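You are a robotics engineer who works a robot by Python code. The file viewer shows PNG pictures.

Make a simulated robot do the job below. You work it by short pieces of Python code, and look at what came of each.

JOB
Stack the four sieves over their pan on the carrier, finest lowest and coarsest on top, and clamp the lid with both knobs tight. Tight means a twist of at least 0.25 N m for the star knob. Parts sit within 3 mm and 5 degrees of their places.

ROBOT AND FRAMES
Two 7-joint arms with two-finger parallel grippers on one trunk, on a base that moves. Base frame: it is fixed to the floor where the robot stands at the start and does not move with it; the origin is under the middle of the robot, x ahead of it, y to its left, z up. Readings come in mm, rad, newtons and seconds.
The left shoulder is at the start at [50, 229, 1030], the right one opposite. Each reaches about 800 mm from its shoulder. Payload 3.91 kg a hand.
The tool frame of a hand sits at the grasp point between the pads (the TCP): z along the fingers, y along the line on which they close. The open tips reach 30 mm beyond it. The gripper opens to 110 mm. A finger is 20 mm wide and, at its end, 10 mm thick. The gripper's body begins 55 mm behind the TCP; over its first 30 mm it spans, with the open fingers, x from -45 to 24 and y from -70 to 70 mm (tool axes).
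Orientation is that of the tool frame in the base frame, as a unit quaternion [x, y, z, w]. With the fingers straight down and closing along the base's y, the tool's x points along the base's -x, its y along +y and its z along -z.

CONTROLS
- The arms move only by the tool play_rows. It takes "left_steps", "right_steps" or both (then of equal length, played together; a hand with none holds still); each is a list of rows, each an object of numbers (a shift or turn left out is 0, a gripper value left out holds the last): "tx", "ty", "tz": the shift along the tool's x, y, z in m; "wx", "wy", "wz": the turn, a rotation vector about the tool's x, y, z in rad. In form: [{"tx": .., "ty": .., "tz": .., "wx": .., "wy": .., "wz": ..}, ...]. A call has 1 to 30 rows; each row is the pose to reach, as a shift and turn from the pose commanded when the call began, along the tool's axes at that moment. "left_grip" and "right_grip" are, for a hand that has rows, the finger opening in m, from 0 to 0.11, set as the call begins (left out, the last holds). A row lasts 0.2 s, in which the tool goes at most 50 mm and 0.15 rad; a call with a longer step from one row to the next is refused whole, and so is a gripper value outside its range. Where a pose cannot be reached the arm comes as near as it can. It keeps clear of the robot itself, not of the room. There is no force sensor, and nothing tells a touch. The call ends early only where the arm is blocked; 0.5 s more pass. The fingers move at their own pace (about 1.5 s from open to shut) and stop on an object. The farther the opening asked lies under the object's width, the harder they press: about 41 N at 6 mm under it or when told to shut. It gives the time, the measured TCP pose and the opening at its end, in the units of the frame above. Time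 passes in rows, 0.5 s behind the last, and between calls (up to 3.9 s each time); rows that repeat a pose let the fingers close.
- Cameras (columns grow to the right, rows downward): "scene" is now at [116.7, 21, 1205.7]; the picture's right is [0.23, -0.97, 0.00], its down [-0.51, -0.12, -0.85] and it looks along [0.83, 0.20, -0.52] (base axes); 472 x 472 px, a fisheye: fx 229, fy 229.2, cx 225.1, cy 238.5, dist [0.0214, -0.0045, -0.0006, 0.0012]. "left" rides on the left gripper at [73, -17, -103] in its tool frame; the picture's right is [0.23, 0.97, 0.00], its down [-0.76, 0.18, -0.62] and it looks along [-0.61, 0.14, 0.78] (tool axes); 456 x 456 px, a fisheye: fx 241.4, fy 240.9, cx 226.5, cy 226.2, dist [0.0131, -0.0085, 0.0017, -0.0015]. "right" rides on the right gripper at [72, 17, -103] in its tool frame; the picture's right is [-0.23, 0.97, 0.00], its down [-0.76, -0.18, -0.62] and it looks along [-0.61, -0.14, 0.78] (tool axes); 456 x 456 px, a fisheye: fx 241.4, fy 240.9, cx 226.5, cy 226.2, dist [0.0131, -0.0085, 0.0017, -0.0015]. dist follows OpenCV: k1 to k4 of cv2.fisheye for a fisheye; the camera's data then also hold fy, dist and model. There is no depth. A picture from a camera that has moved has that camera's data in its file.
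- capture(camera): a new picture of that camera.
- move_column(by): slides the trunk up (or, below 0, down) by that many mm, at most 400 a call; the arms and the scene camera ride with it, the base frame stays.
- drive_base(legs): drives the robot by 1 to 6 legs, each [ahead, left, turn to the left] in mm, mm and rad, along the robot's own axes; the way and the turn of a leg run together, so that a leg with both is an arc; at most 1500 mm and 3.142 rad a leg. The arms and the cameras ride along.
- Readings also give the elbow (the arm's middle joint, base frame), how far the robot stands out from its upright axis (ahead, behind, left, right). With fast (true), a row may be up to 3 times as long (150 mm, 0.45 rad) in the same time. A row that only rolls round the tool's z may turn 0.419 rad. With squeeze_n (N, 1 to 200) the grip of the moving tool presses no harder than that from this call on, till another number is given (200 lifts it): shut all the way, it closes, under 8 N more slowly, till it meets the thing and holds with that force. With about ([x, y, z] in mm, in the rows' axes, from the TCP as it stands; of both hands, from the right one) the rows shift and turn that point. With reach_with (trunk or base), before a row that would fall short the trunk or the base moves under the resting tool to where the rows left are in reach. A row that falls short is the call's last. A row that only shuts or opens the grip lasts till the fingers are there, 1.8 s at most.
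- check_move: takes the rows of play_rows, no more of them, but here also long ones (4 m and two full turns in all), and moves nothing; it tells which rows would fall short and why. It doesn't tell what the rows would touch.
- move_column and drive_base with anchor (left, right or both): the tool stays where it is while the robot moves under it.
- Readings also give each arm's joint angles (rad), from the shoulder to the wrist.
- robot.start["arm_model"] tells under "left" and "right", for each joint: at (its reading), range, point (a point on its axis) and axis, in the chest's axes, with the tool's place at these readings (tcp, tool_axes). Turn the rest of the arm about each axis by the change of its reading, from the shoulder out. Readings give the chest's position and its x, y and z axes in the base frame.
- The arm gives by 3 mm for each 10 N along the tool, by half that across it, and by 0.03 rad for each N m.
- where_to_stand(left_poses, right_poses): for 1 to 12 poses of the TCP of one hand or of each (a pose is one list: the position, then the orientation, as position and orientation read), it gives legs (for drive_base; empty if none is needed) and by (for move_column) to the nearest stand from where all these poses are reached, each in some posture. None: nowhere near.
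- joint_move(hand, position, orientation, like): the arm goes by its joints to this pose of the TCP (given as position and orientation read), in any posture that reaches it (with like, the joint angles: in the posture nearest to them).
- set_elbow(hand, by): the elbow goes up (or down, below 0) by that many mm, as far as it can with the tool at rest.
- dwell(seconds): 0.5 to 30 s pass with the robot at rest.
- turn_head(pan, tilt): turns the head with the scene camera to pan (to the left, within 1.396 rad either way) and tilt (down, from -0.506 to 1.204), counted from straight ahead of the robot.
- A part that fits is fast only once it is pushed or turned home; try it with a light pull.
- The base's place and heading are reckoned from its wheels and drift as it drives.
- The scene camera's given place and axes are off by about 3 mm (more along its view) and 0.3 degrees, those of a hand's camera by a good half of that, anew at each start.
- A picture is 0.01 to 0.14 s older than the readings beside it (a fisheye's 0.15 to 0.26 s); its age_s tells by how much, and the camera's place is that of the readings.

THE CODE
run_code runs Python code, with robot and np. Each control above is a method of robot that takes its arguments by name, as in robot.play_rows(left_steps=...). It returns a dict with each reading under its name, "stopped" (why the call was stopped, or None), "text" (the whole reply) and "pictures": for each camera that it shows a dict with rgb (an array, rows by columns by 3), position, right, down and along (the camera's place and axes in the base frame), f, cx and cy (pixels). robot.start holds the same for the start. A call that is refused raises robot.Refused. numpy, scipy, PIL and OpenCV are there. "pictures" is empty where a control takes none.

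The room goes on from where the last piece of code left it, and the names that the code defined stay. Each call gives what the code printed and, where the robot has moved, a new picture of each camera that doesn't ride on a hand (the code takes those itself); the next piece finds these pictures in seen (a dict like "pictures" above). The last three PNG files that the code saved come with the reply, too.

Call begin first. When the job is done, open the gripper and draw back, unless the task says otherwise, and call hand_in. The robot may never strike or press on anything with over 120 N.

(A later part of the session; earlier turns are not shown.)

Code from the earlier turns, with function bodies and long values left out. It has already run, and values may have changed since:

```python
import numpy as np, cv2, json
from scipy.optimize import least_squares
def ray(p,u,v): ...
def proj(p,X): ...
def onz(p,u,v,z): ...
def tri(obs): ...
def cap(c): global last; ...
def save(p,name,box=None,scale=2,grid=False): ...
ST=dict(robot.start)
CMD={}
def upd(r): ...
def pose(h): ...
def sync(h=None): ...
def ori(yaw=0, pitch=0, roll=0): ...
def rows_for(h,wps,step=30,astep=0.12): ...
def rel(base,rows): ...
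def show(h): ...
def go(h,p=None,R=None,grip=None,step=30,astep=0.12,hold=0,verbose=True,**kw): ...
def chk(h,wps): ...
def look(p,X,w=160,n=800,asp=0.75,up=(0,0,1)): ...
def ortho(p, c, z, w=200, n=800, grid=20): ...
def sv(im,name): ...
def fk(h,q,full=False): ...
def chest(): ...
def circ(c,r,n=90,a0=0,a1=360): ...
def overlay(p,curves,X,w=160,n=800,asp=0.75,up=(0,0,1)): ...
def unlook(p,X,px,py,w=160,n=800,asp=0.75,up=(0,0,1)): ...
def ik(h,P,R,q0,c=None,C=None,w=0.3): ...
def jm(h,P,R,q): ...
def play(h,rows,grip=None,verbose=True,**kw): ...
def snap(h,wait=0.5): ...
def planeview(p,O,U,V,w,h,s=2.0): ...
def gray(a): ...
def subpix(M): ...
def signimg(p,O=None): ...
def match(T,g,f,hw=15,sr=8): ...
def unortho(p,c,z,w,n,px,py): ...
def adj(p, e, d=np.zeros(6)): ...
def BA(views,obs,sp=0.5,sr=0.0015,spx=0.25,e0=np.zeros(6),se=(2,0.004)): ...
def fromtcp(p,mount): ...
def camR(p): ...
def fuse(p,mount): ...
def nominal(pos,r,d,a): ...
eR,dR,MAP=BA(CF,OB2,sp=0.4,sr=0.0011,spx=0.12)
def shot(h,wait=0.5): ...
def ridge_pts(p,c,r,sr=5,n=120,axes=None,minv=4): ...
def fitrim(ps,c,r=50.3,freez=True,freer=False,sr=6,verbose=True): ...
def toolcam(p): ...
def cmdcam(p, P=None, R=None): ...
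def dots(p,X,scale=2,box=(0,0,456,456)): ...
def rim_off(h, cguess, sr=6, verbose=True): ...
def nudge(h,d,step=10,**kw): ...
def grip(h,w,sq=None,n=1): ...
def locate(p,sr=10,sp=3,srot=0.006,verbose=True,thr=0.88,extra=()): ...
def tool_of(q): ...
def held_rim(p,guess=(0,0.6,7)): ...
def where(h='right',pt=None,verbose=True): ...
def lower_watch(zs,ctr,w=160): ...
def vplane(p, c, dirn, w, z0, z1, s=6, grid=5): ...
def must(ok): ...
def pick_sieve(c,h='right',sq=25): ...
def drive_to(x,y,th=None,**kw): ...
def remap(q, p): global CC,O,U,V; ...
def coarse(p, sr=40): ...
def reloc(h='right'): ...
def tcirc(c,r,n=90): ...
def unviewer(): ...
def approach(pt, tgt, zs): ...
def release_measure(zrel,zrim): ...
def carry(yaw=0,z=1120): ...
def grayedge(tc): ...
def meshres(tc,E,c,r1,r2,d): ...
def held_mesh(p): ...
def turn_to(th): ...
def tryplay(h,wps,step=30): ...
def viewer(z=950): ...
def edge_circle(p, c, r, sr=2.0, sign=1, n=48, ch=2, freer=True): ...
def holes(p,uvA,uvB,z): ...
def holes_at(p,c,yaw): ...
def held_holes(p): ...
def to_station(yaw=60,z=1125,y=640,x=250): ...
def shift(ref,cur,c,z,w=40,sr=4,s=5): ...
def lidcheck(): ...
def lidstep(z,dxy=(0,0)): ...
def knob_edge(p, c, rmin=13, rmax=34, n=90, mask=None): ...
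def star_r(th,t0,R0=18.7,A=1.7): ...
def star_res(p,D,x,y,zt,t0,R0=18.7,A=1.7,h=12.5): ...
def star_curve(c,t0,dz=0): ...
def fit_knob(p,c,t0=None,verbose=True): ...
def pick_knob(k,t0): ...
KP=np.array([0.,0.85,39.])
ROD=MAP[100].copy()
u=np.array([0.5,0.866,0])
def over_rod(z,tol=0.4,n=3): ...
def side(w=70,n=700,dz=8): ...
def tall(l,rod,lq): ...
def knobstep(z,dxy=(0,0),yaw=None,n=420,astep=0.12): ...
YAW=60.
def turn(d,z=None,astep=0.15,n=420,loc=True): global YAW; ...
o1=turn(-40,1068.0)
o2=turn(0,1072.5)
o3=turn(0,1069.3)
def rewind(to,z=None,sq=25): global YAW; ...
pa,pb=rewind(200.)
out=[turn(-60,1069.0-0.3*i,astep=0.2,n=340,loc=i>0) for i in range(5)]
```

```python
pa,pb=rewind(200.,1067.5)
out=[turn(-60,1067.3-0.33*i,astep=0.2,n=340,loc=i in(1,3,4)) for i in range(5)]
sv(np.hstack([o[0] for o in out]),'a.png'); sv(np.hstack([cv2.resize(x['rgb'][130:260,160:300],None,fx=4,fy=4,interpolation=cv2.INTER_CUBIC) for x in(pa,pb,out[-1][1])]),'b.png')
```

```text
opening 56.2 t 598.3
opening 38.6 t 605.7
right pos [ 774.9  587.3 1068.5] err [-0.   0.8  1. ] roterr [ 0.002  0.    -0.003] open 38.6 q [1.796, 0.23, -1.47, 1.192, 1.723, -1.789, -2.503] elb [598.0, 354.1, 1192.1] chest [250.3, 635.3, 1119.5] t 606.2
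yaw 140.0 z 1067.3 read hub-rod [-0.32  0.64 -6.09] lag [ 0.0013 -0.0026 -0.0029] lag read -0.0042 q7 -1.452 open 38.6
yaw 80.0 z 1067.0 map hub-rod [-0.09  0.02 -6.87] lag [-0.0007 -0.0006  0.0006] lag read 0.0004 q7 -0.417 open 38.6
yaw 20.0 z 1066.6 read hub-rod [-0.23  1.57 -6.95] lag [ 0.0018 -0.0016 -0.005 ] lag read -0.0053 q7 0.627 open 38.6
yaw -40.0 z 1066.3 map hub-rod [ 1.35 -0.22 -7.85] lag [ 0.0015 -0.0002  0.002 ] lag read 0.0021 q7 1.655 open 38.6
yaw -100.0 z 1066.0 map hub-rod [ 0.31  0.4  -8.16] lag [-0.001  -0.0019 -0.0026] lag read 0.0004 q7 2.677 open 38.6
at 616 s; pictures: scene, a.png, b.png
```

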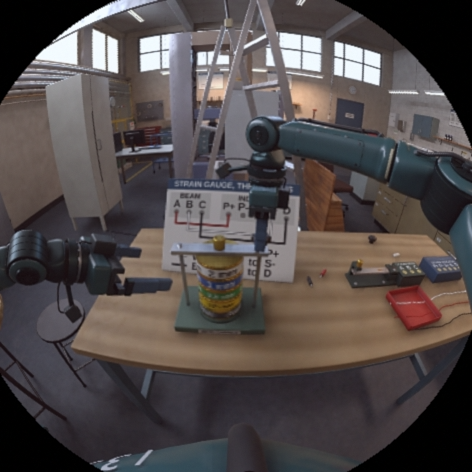

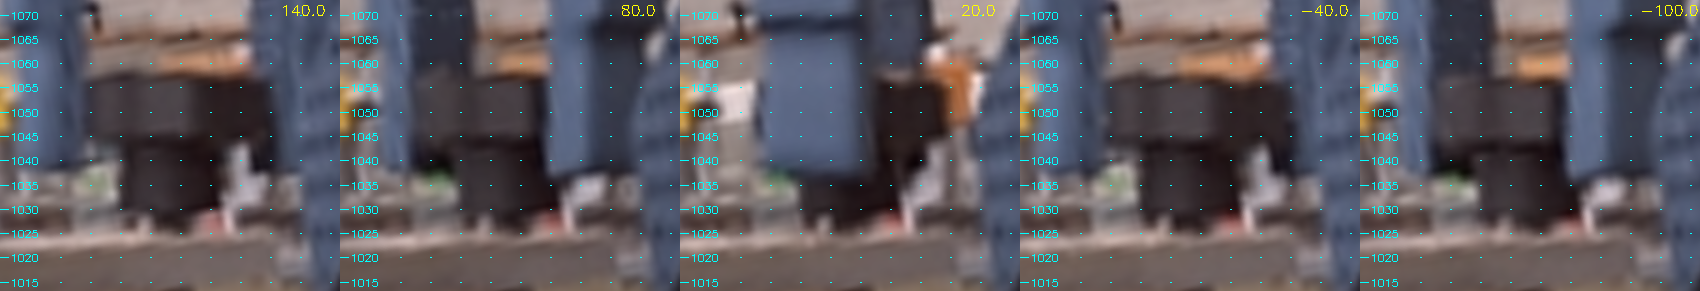

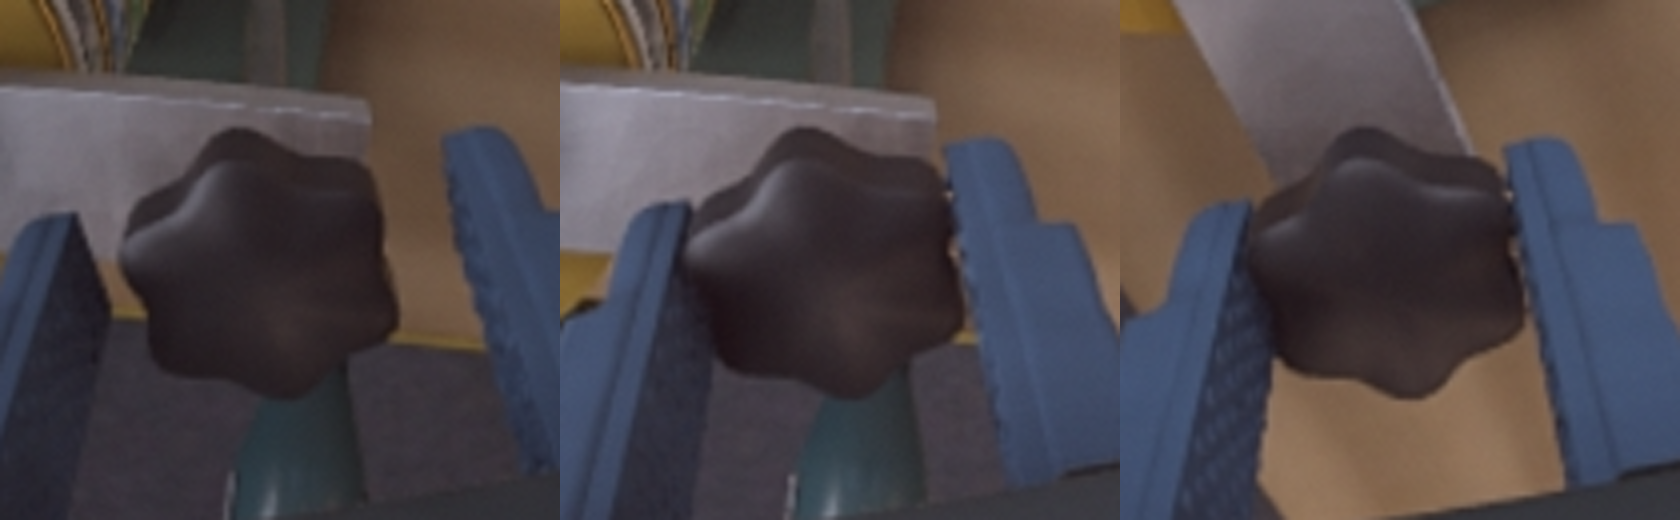

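```python
grip('right',62,None,2)
must(nudge('right',[0,0,55],step=12))
must(go('right',None,ori(-20),verbose=False)); 
unviewer(); carry(20,1120)
drive_to(250,60); turn_to(np.radians(66)); drive_to(325,62)
upd(robot.turn_head(pan=-0.9,tilt=0.6)); P=CMD['right'][0]; print(P)
tryplay('right',[([910,290,1030],ori(70)),([1030,160,990],ori(45)),([1110,20,945],ori(10))])
p=shot('right'); save(p,'a.png',grid=20)
```

```text
opening 62.6 t 617.2
left pos [ 630.1  911.4 1130. ] err [ 1.7 -0.7  0. ] roterr [0.    0.004 0.   ] open 110.1 q [2.101, 1.054, -1.553, 1.895, 1.995, -1.93, 0.923] elb [449.6, 1121.3, 1206.6] chest [250.1, 633.6, 1120.5] t 624.5
right pos [ 649.2  395.6 1120.1] err [0.9 1.6 0.1] roterr [-0.004 -0.003 -0.002] open 62.6 q [2.028, 0.932, -1.515, 1.855, 1.965, -1.887, 0.644] elb [477.3, 169.2, 1204.9] chest [249.4, 634.8, 1119.1] t 626.9
base [249.8, 40.8, 0.004] took 5.5 []
base [251.8, 42.0, 1.138] 3.3
base [326.9, 64.0, 1.146] took 1.5 []
[ 706.3  327.8 1120. ]
right pos [1113.1   19.9  944.2] err [ 3.1 -0.1 -0.8] roterr [ 0.001 -0.006 -0.006] open 62.6 q [1.677, 1.606, -1.604, 0.965, 1.524, -1.625, 0.323] elb [841.0, -106.9, 1116.4] chest [325.3, 64.0, 1116.6] t 643.5
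at 644 s; pictures: scene, a.png
```

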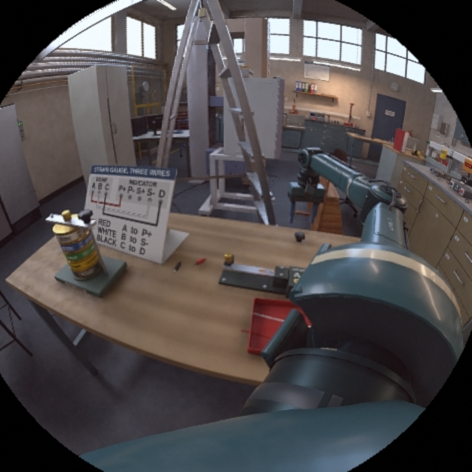

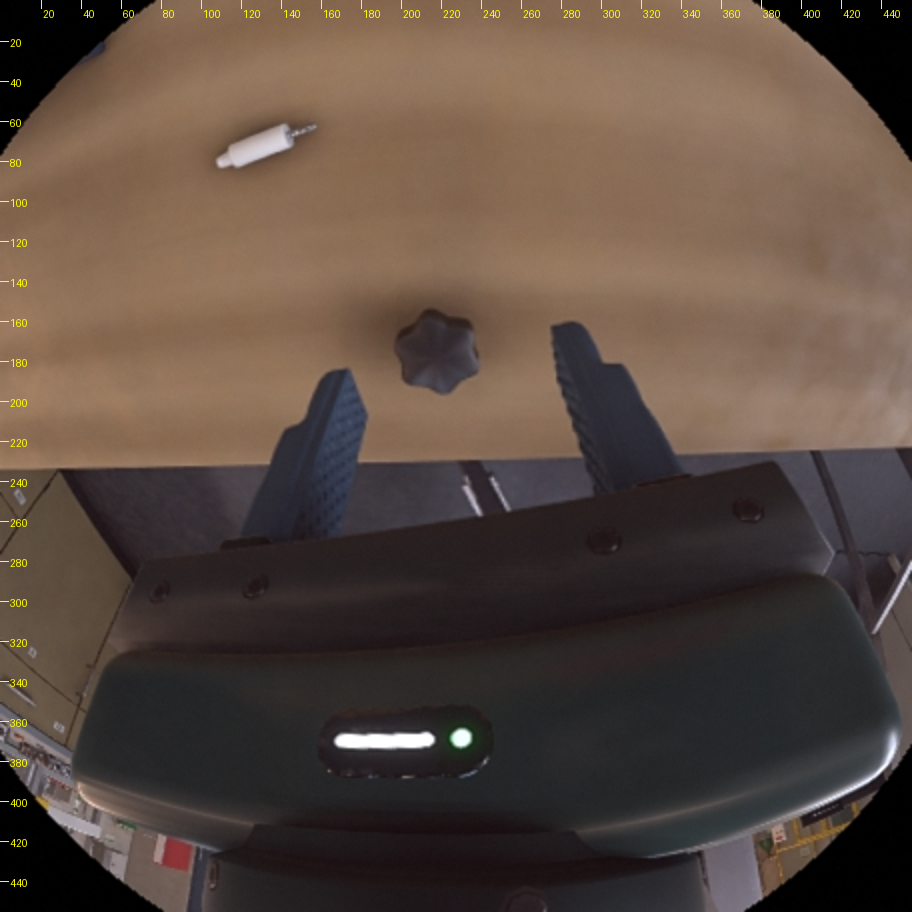

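```python
q=cmdcam(p); kL,t0=fit_knob(q,onz(q,218,176.5,847))
yw=(t0+30)%60-30; print(yw)
r=robot.check_move(right_steps=rel(CMD['right'],rows_for('right',[([kL[0],kL[1],915],ori(yw)),([kL[0],kL[1],857],ori(yw))],20))); print(r['text']); assert 'every row' in r['text']
must(go('right',[kL[0],kL[1],915],ori(yw),step=15))
q=cmdcam(shot('right')); kL,t0=fit_knob(q,kL,t0)
q,kL,t0=pick_knob(kL,t0)
a=dots(q,np.vstack([star_curve(kL,t0),star_curve(kL,t0,-12.5)]),5,(160,130,300,260))
KP2=CMD['right'][1].inv().apply(kL-CMD['right'][0]); print(KP2)
grip('right',0,25,6); p=shot('right'); b=dots(cmdcam(p),np.vstack([star_curve(kL,t0),star_curve(kL,t0,-12.5)]),5,(160,130,300,260))
sv(np.hstack([a,b]),'a.png'); show('right')
```

```text
knob [1139.54   10.84  847.  ] lobe az 8.3 R0 18.72 med 0.2
8.278851061193585
every row is in reach
right pos [1141.7   10.6  915.4] err [ 2.2 -0.2  0.4] roterr [ 0.    -0.002 -0.004] open 62.6 q [1.593, 1.485, -1.658, 0.689, 1.62, -1.531, 0.197] elb [852.7, -72.2, 1116.5] chest [325.2, 64.0, 1116.6] t 645.0
knob [1140.38   10.69  847.  ] lobe az 8.5 R0 18.75 med 0.19
knob [1139.13   10.06  847.  ] lobe az 8.0 R0 18.6 med 0.14
err [ -1.25  -0.63 -38.  ]
knob [1138.67    9.88  847.  ] lobe az 8.0 R0 18.56 med 0.14
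err [ -0.46  -0.18 -38.  ]
knob [1139.47    9.57  847.  ] lobe az 8.2 R0 18.56 med 0.16
err [  0.34  -0.5  -12.  ]
knob [1139.72    9.11  847.  ] lobe az 8.1 R0 18.51 med 0.15
err [  0.25  -0.46 -12.  ]
[-0.17724293  0.31281139 12.        ]
opening 38.5 t 653.2
right pos [1142.3    9.5  861.8] err [2.7 0.7 2.8] roterr [ 0.    -0.002 -0.004] open 38.5 q [1.401, 1.45, -1.707, 0.642, 1.803, -1.372, 0.166] elb [856.1, -59.9, 1104.9] chest [325.4, 64.0, 1116.6] t 653.7
at 654 s; pictures: scene, a.png
```

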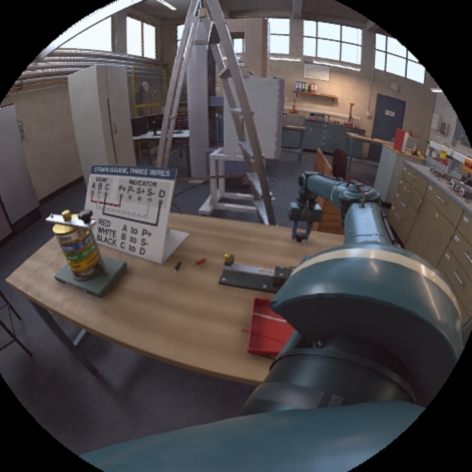

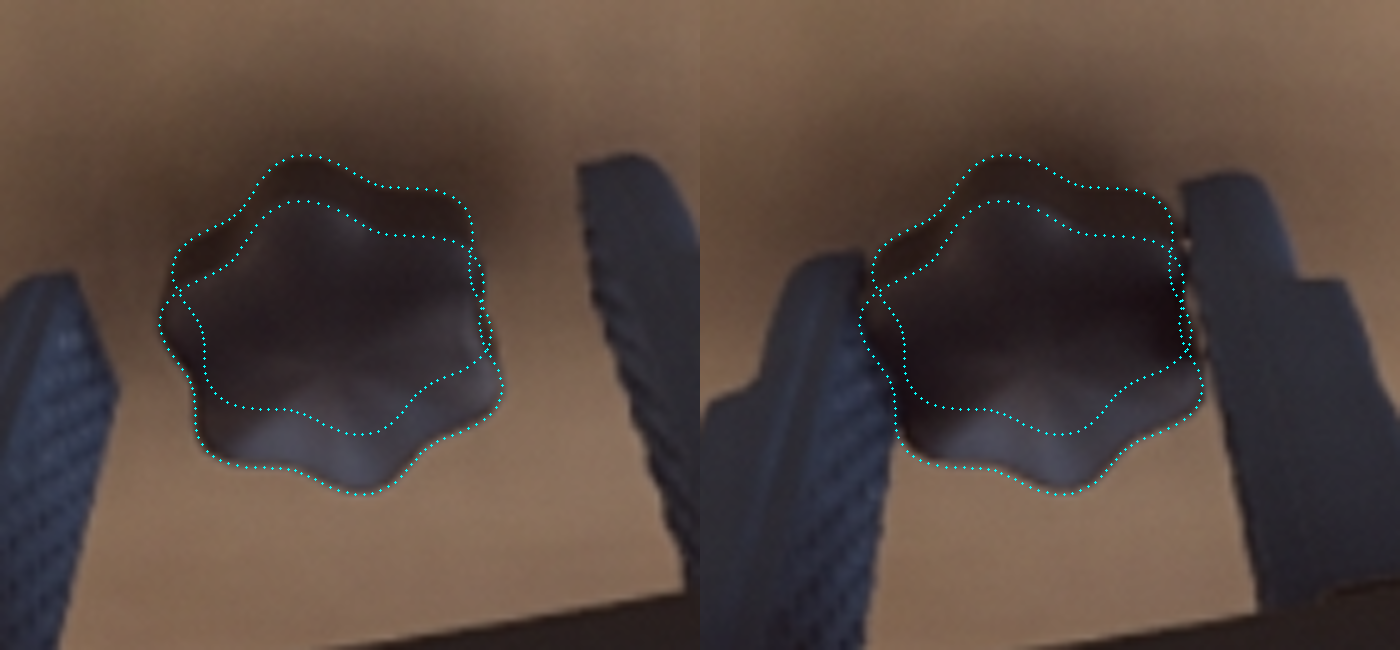

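```python
def fit_knob3(p,c,t0,R0=18.9):
    c=np.array(c,float)
    for it in range(2):
        E=knob_edge(p,c-[0,0,6]); D=np.array([ray(p,*u) for u in E])
        s=least_squares(lambda x: star_res(p,D,x[0],x[1],x[2],x[3],R0),[*c,np.radians(t0)],loss='cauchy',f_scale=0.3,x_scale=[1,1,1,.05]); c=s.x[:3]; t0=np.degrees(s.x[3])%60
    return c,t0
grip('right',62,None,2)
for i in range(3):
    q=cmdcam(shot('right')); k,t0=fit_knob3(q,kL,t0); e=k-CMD['right'][0]-CMD['right'][1].apply([0,0.85,12]); print('err',e.round(2),t0,'tcp err',(pose('right')[0]-CMD['right'][0]).round(1))
    if np.linalg.norm(e)<0.7 or i==2: break
    must(nudge('right',np.clip(e,-3,3),step=3))
KP2=CMD['right'][1].inv().apply(k-CMD['right'][0]); print(KP2)
grip('right',0,25,6); p=shot('right'); sv(dots(cmdcam(p),np.vstack([star_curve(k,t0),star_curve(k,t0,-12.5)]),5,(160,130,300,260)),'a.png')
```

```text
opening 62.4 t 654.7
err [ 1.39 -0.17 -2.17] 8.139981506027416 tcp err [2.7 0.7 2.8]
err [-0.16 -0.49  0.21] 8.189088845498354 tcp err [3.2 2.  0.9]
[ 0.2306296   0.39313398 11.7946119 ]
opening 38.4 t 658.4
at 659 s; pictures: scene, a.png
```

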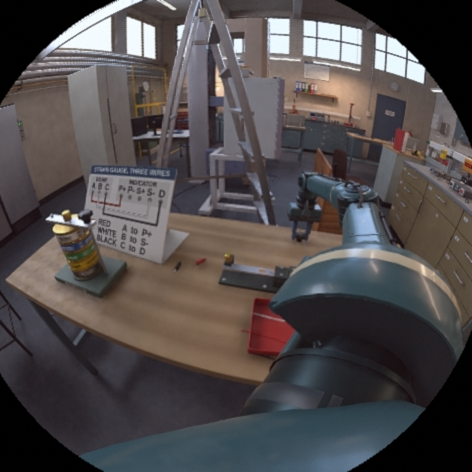

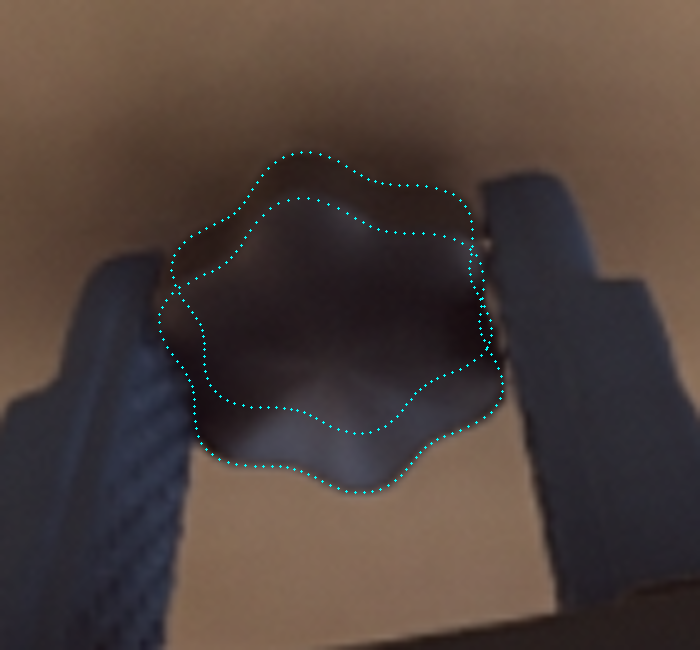

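```python
must(nudge('right',[0,0,30],step=8))
tryplay('right',[([1125,20,950],ori(15)),([1030,160,990],ori(45)),([910,290,1040],ori(70)),([706,328,1120],ori(85))])
drive_to(250,62)
p=to_station(60,1135,y=712,x=255); KP=np.array([0.2,0.7,38.8]); X,q=where(pt=KP); save(q,'a.png'); print(ST['right_opening'])
```

```text
right pos [ 708.3  326.8 1119.5] err [ 2.3 -1.2 -0.5] roterr [ 0.003 -0.     0.002] open 38.4 q [2.042, 0.927, -1.534, 1.852, 1.969, -1.883, 0.653] elb [846.6, 77.5, 1211.3] chest [324.5, 62.5, 1117.9] t 665.4
base [246.4, 59.8, 1.145] took 1.5 []
base [244.1, 59.6, 0.045] 3.1
base [259.1, 723.6, -0.006] took 6.5 []
right pos [ 743.   653.3 1134.5] err [-0.4  1.2 -0.5] roterr [0.002 0.004 0.002] open 38.4 q [1.995, 0.316, -1.539, 1.316, 1.927, -1.827, 0.002] elb [583.7, 413.9, 1245.3] chest [259.7, 722.5, 1119.6] t 679.9
coarse (np.float32(0.68968266), np.int64(-4), np.int64(-4))
locate n 15 rms 0.03 d [3.89 3.   0.  ] [ 0.2 -3.1 -0.2]
remap shift [-0.5  1.   0. ] yaw 0.0002 CC [ 772.9  673.1 1035.1]
locate n 15 rms 0.03 d [-0.44 -0.08  0.26] [-0.2 -2.  -0.9]
held [ 0.2  0.7 38.8] in map [ 741.96  653.45 1096.52] minus centre [-30.89 -19.62] tilt [-0.0027 -0.0017 -0.0052]
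38.4
at 681 s; pictures: scene, a.png
```

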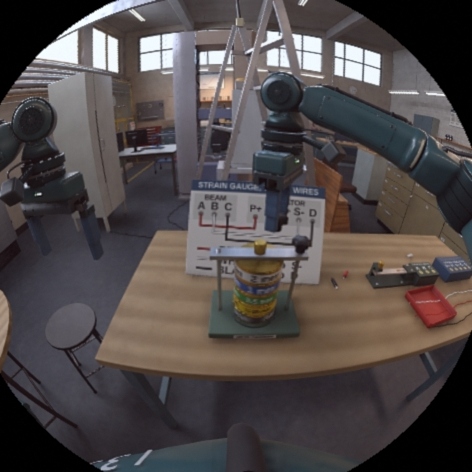

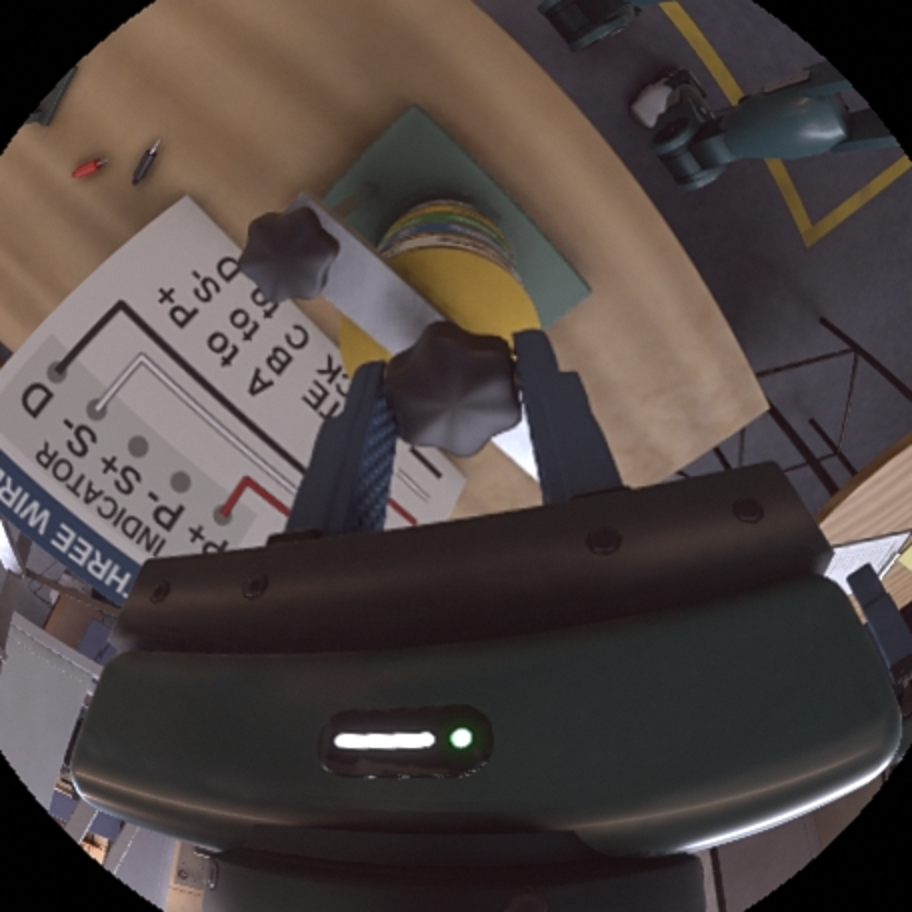

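```python
ROD=MAP[101].copy(); print(ROD)
tryplay('left',[([ROD[0]-100,ROD[1]+175,1085],ori(-40,25)),([ROD[0]-100,ROD[1]+125,1050],ori(-48,60))])
tryplay('right',[([ROD[0]+22*u[0],ROD[1]+22*u[1],1125],ori(60))])
must(go('right',[ROD[0]+22*u[0],ROD[1]+22*u[1],1088],step=8))
X,q=where(pt=KP)
sv(ortho(q,ROD,1035.1,50,750,5),'a.png'); save(q,'b.png')
```

```text
[ 771.87465254  758.32723826 1035.08856719]
left pos [ 672.2  882.4 1050.5] err [ 0.3 -0.9  0.5] roterr [ 0.001 -0.001 -0.001] open 110.1 q [1.625, 1.386, -1.517, 2.405, 1.372, -0.613, 0.332] elb [388.1, 1249.8, 1125.8] chest [259.7, 722.7, 1119.6] t 683.8
right pos [ 784.5  777.6 1125. ] err [1.6 0.2 0. ] roterr [0.003 0.002 0.004] open 38.4 q [1.957, -0.18, -1.559, 0.679, 1.857, -1.829, -0.15] elb [585.1, 564.5, 1234.3] chest [260.3, 722.8, 1120.8] t 685.3
right pos [ 783.6  778.3 1087.7] err [ 0.7  0.9 -0.3] roterr [0.001 0.003 0.004] open 38.4 q [1.892, -0.129, -1.566, 0.805, 1.826, -1.765, -0.089] elb [597.8, 550.6, 1216.6] chest [260.4, 723.0, 1120.8] t 686.6
locate n 18 rms 0.32 d [0.47 1.49 0.92] [-2.  -1.9 -1.9]
held [ 0.2  0.7 38.8] in map [ 783.59  779.51 1049.81] minus centre [ 10.74 106.44] tilt [-0.0044 -0.0014 -0.0066]
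at 687 s; pictures: scene, a.png, b.png
```

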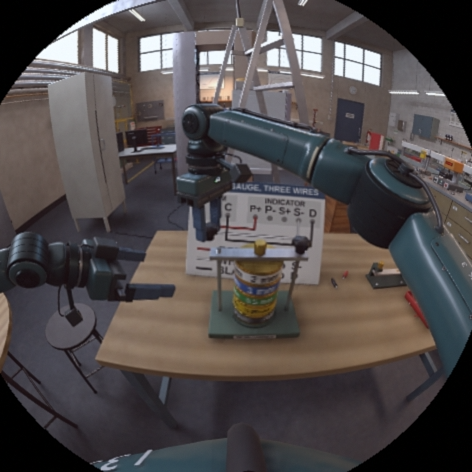

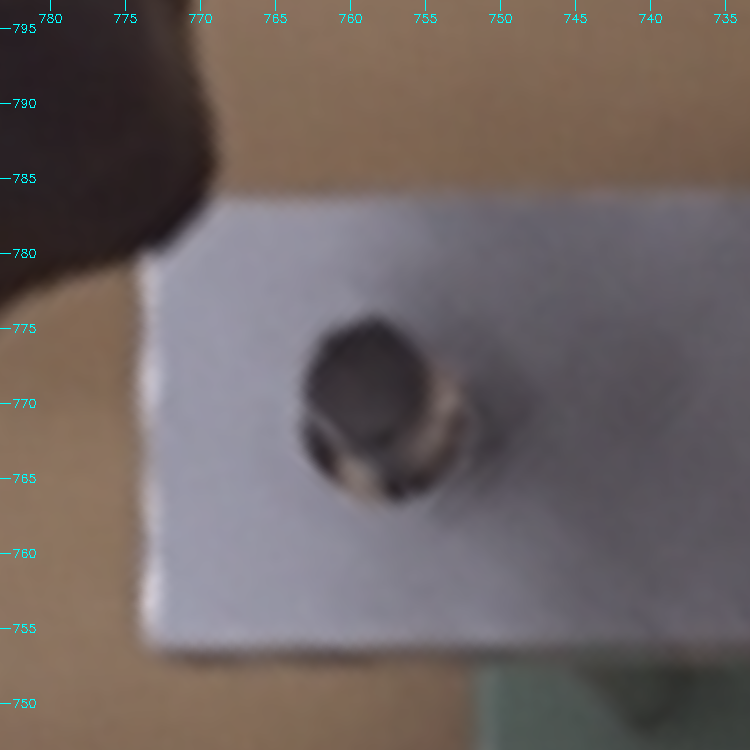

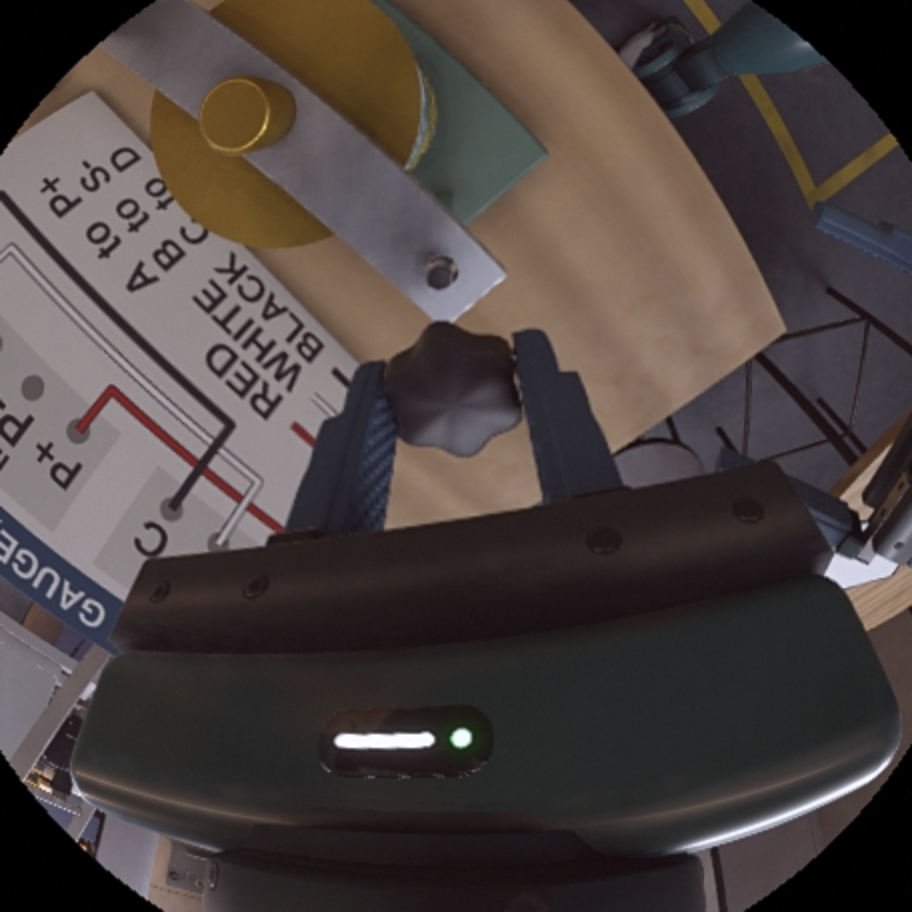

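```python
ROD=np.array([771.5,758.7,1035.1])
X,q=over_rod(1078,tol=0.5,n=2)
l=shot('left',0); lq=locate(l) or l
im,a,d=tall(l,ROD,lq); sv(im,'a.png')
```

```text
hub minus rod [-1.   -0.36 15.13]
hub minus rod [0.06 0.54 3.76]
hub minus rod [-0.1  -0.61  4.76]
locate n 12 rms 0.2 d [1.26 0.58 0.52] [-3.7  0.9  5.1]
at 692 s; pictures: scene, a.png
```

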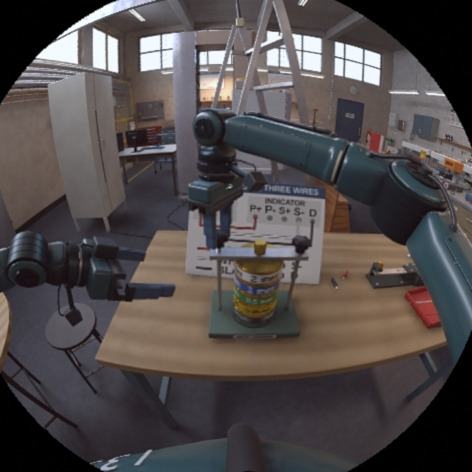

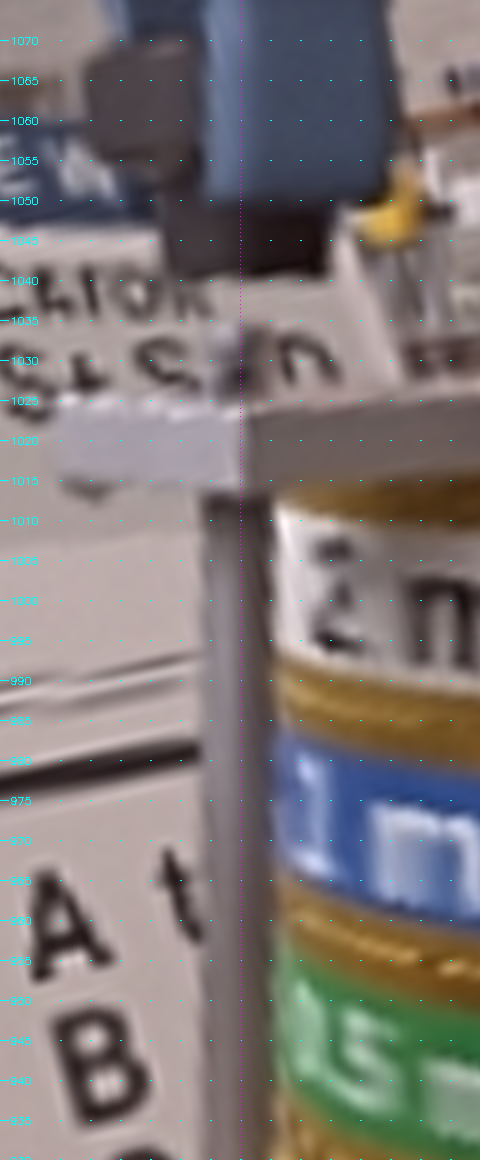

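```python
ims=[knobstep(1075,(0.4,0.5)),knobstep(1072.5),knobstep(1070.5),knobstep(1068.5)]
sv(np.hstack(ims),'a.png')
```

```text
1075 hub minus rod [ 0.27 -0.38  1.07] free would be 0.9 tcp [ 772.3  756.1 1074.5] open 38.4
1072.5 hub minus rod [ 0.31 -0.09 -1.52] free would be -1.6 tcp [ 772.5  757.6 1072.4] open 38.4
1070.5 hub minus rod [ 0.31  0.45 -3.68] free would be -3.6 tcp [ 772.8  758.5 1070.6] open 38.4
1068.5 hub minus rod [ 0.29  0.42 -3.68] free would be -5.6 tcp [ 772.8  758.5 1070.6] open 38.4
at 696 s; pictures: scene, a.png
```

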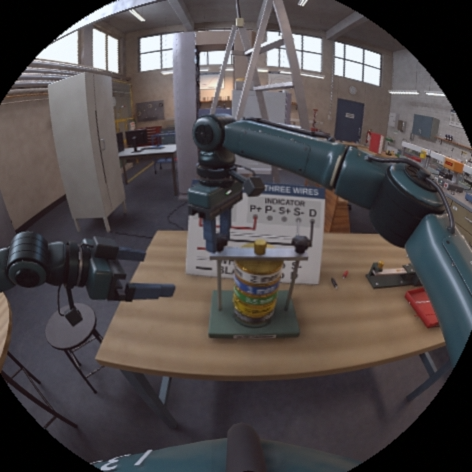

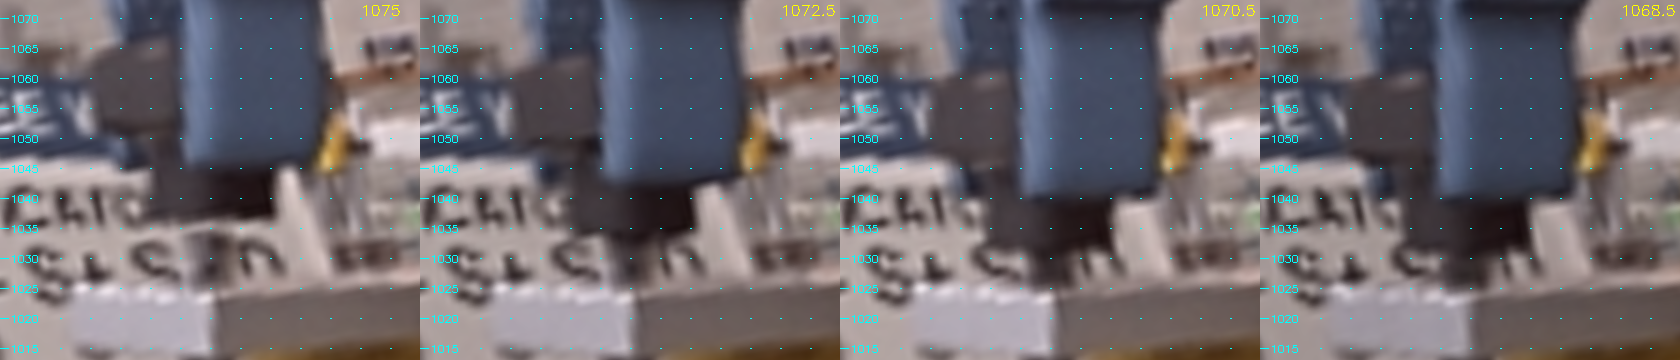

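```python
YAW=60.
out=[turn(-60,1068.5,n=340),turn(-50,1068.3,n=340),turn(-50,1068.0,n=340),turn(0,1072.5,n=340),turn(0,1069.4,n=340)]
sv(np.hstack([o[0] for o in out]),'a.png'); save(out[-1][1],'b.png')
```

```text
yaw 0.0 z 1068.5 map hub-rod [ 1.16 -0.12 -3.27] lag [-0.0017  0.0025 -0.0023] lag read 0.0 q7 1.019 open 38.6
yaw -50.0 z 1068.3 map hub-rod [ 1.65 -1.77 -5.01] lag [ 0.0013  0.0002 -0.0022] lag read -0.0028 q7 1.876 open 38.6
yaw -100.0 z 1068.0 map hub-rod [ 0.49 -0.6  -5.08] lag [-0.003  -0.0003 -0.0046] lag read -0.004 q7 2.73 open 38.6
yaw -100.0 z 1072.5 map hub-rod [ 0.58 -0.65 -5.01] lag [-0.0047 -0.0004 -0.0053] lag read -0.004 q7 2.731 open 38.6
yaw -100.0 z 1069.4 map hub-rod [ 0.81 -1.17 -5.14] lag [-0.0041  0.0017 -0.005 ] lag read -0.0053 q7 2.731 open 38.6
at 705 s; pictures: scene, a.png, b.png
```

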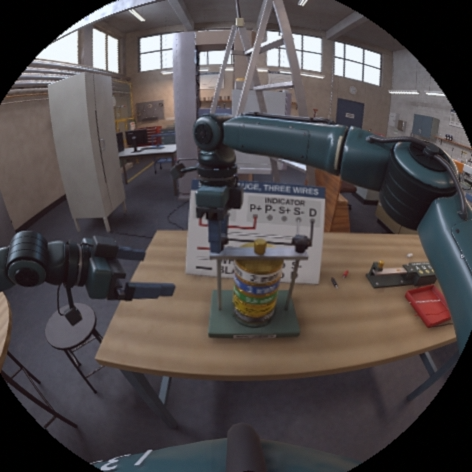

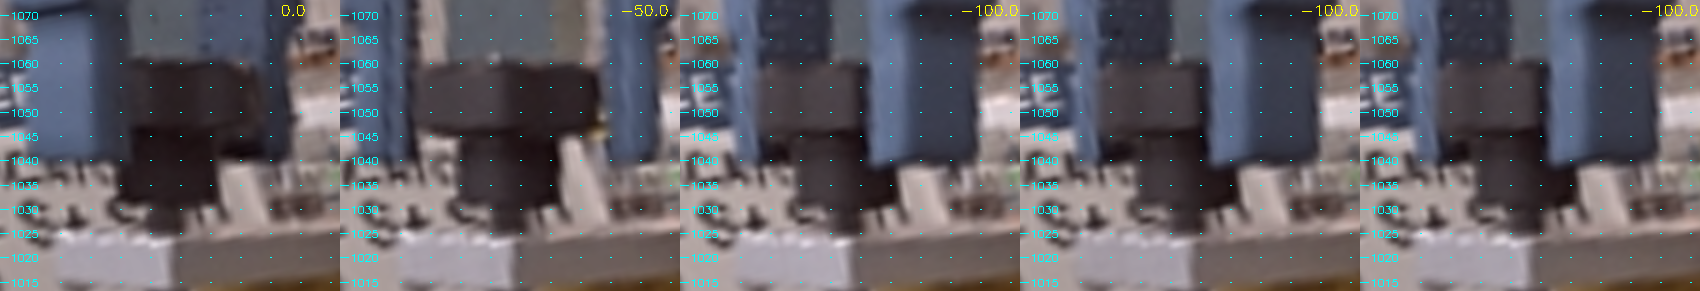

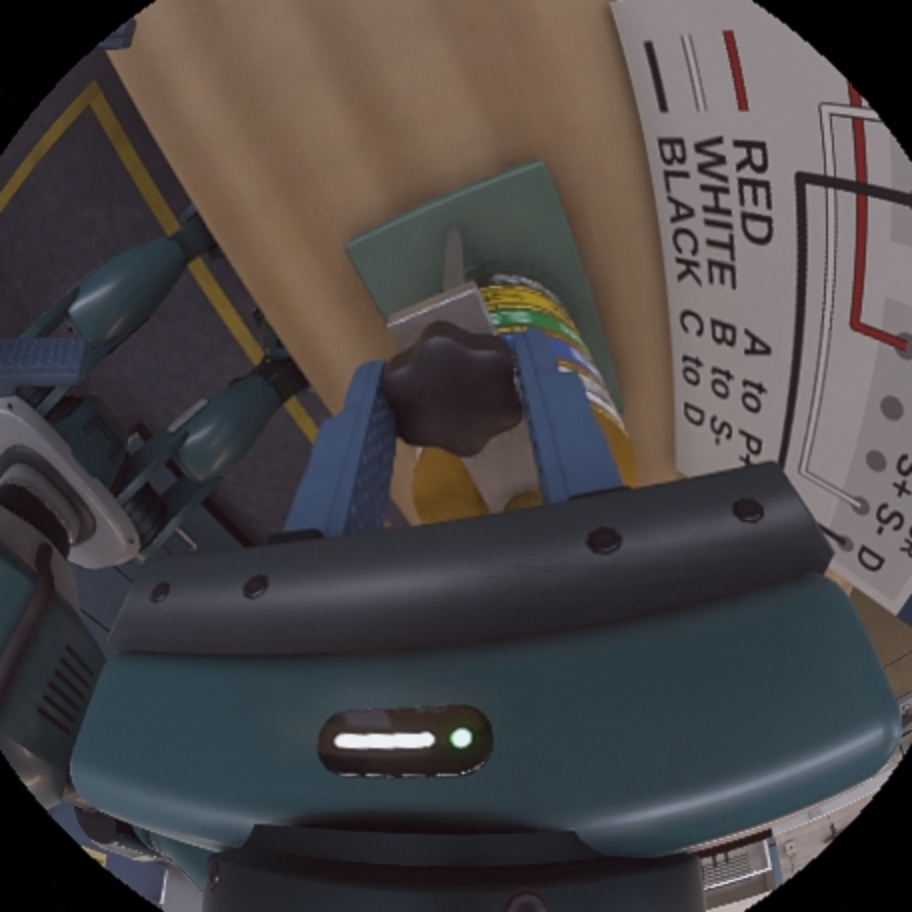

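```python
pa,pb=rewind(200.,1069.2)
out=[turn(-100,1068.7-0.55*i,astep=0.2,n=280,loc=i!=0) for i in range(3)]
pa2,pb2=rewind(200.,1067.5)
out+=[turn(-100,1067.0-0.55*i,astep=0.2,n=280,loc=i!=0) for i in range(3)]
sv(np.hstack([o[0] for o in out]),'a.png'); sv(np.hstack([cv2.resize(x['rgb'][130:260,160:300],None,fx=3,fy=3,interpolation=cv2.INTER_CUBIC) for x in(pb,out[2][1],pb2,out[-1][1])]),'b.png')
```

```text
opening 56.4 t 705.6
opening 38.7 t 713.1
right pos [ 774.1  757.3 1069.7] err [2.1 0.5 0.5] roterr [ 0.    -0.002  0.005] open 38.7 q [1.805, -0.012, -1.459, 1.012, 1.716, -1.787, -2.44] elb [610.2, 512.8, 1194.3] chest [260.2, 721.8, 1119.1] t 713.6
yaw 100.0 z 1068.7 read hub-rod [-0.39 -2.09 -4.94] lag [-0.0008  0.0006 -0.0025] lag read -0.0032 q7 -0.705 open 38.7
yaw 0.0 z 1068.2 map hub-rod [-0.45 -0.08 -5.04] lag [ 0.0016  0.0012 -0.0046] lag read -0.004 q7 1.033 open 38.7
yaw -100.0 z 1067.6 map hub-rod [ 0.98  0.22 -6.47] lag [ 0.0016 -0.0014 -0.0077] lag read -0.0068 q7 2.735 open 38.7
opening 55.4 t 722.6
opening 38.1 t 730.0
right pos [ 772.3  757.3 1068.7] err [0.3 0.5 1.2] roterr [-0.002 -0.    -0.001] open 38.1 q [1.806, -0.01, -1.471, 1.019, 1.723, -1.777, -2.442] elb [610.8, 512.7, 1193.5] chest [259.4, 722.3, 1121.8] t 730.5
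yaw 100.0 z 1067.0 read hub-rod [-0.48 -1.45 -5.27] lag [0.0008 0.0018 0.0021] lag read 0.0024 q7 -0.707 open 38.1
yaw 0.0 z 1066.5 map hub-rod [ 0.11  0.09 -6.28] lag [ 0.0042  0.0023 -0.0056] lag read -0.004 q7 1.031 open 38.1
yaw -100.0 z 1065.9 map hub-rod [ 1.13 -0.2  -7.91] lag [-0.0001 -0.0054 -0.0001] lag read 0.0004 q7 2.738 open 38.1
at 738 s; pictures: scene, a.png, b.png
```

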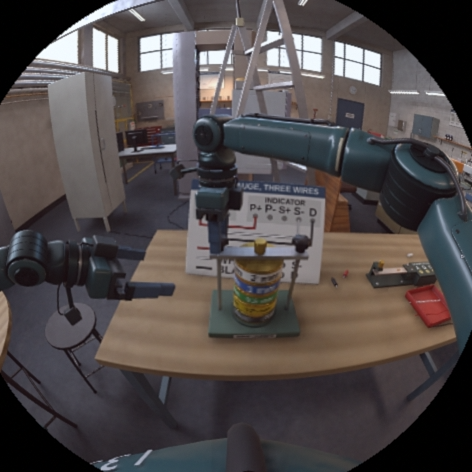

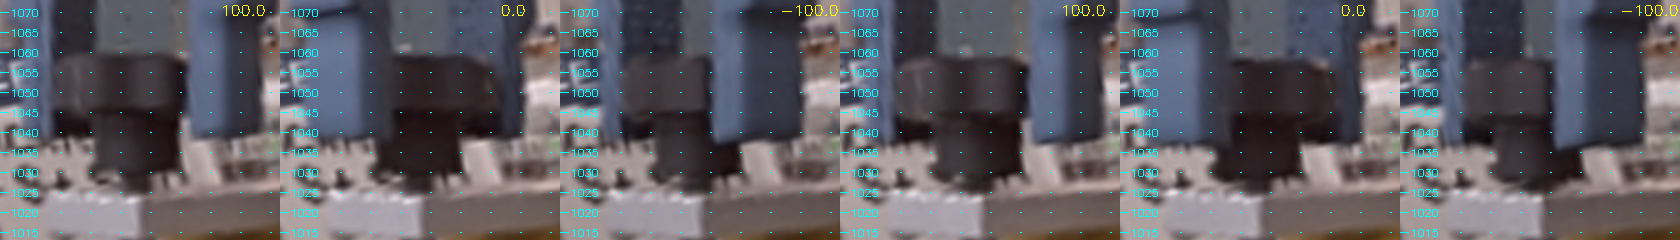

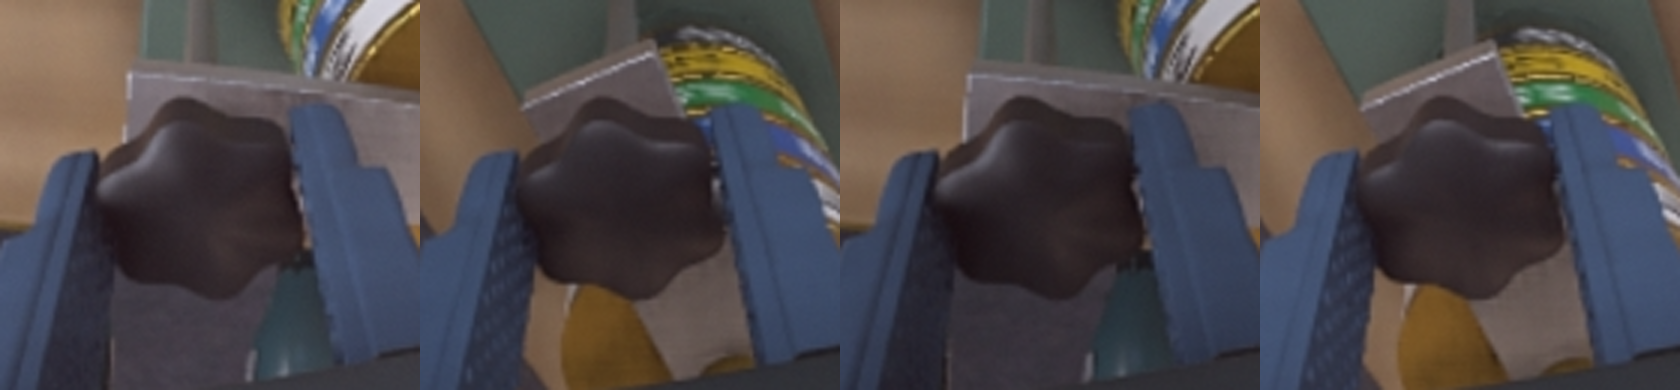

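```python
def side(w=70,n=700,dz=2):
    l=shot('left',0); a=dict(lq); a['rgb']=l['rgb']; d=ROD-a['position']; global LASTL; LASTL=a
    return vplane(a,ROD,[d[1],-d[0]],56,1035+dz-27,1035+dz+27,n/56)
pa,pb=rewind(140.,1065.8)
out=[]; z=1065.6
for i in range(8):
    z-=0.11; out.append(turn(-20,z,astep=0.1,n=420,loc=YAW<125))
    lag=(pose('right')[1]*ori(YAW).inv()).as_rotvec()[2]
    if lag>0.011: print('lag!'); break
ims=[o[0] for o in out]
while len(ims)%4: ims.append(ims[0]*0)
sv(np.vstack([np.hstack(ims[i:i+4]) for i in range(0,len(ims),4)]),'a.png'); sv(np.hstack([cv2.resize(x['rgb'][130:260,160:300],None,fx=4,fy=4,interpolation=cv2.INTER_CUBIC) for x in(pb,out[-1][1])]),'b.png')
```

```text
opening 56.4 t 739.1
opening 38.4 t 745.3
right pos [ 772.8  757.  1065.7] err [ 0.8  0.2 -0.1] roterr [-0.     0.     0.002] open 38.4 q [1.829, -0.005, -1.517, 1.023, 1.768, -1.749, -1.396] elb [609.3, 512.9, 1198.0] chest [259.7, 721.3, 1119.4] t 745.8
yaw 120.0 z 1065.5 read hub-rod [ 0.38 -1.35 -8.49] lag [0.0015 0.0016 0.0031] lag read 0.0017 q7 -1.049 open 38.4
yaw 100.0 z 1065.4 map hub-rod [ 0.4  -0.74 -8.23] lag [ 0.0017  0.0012 -0.0004] lag read -0.0004 q7 -0.7 open 38.4
yaw 80.0 z 1065.3 map hub-rod [ 0.05 -0.43 -8.49] lag [ 0.0011 -0.0007  0.0002] lag read 0.0032 q7 -0.356 open 38.4
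yaw 60.0 z 1065.2 map hub-rod [ 0.1   0.13 -8.89] lag [-0.0003 -0.0013 -0.005 ] lag read -0.0044 q7 -0.005 open 38.4
yaw 40.0 z 1065.1 map hub-rod [ 0.56  0.57 -9.12] lag [-0.0013 -0.0009 -0.0013] lag read -0.0002 q7 0.339 open 38.4
locate: only 3
yaw 20.0 z 1064.9 read hub-rod [-0.01 -1.22 -9.  ] lag [-0.0006  0.0003 -0.0018] lag read -0.0013 q7 0.686 open 38.4
yaw 0.0 z 1064.8 map hub-rod [ 0.48 -0.05 -8.76] lag [ 0.0001 -0.0001 -0.0028] lag read -0.004 q7 1.028 open 38.4
yaw -20.0 z 1064.7 map hub-rod [ 1.42 -1.61 -9.92] lag [ 0.0036  0.0001 -0.0008] lag read -0.0026 q7 1.377 open 38.4
at 759 s; pictures: scene, a.png, b.png
```

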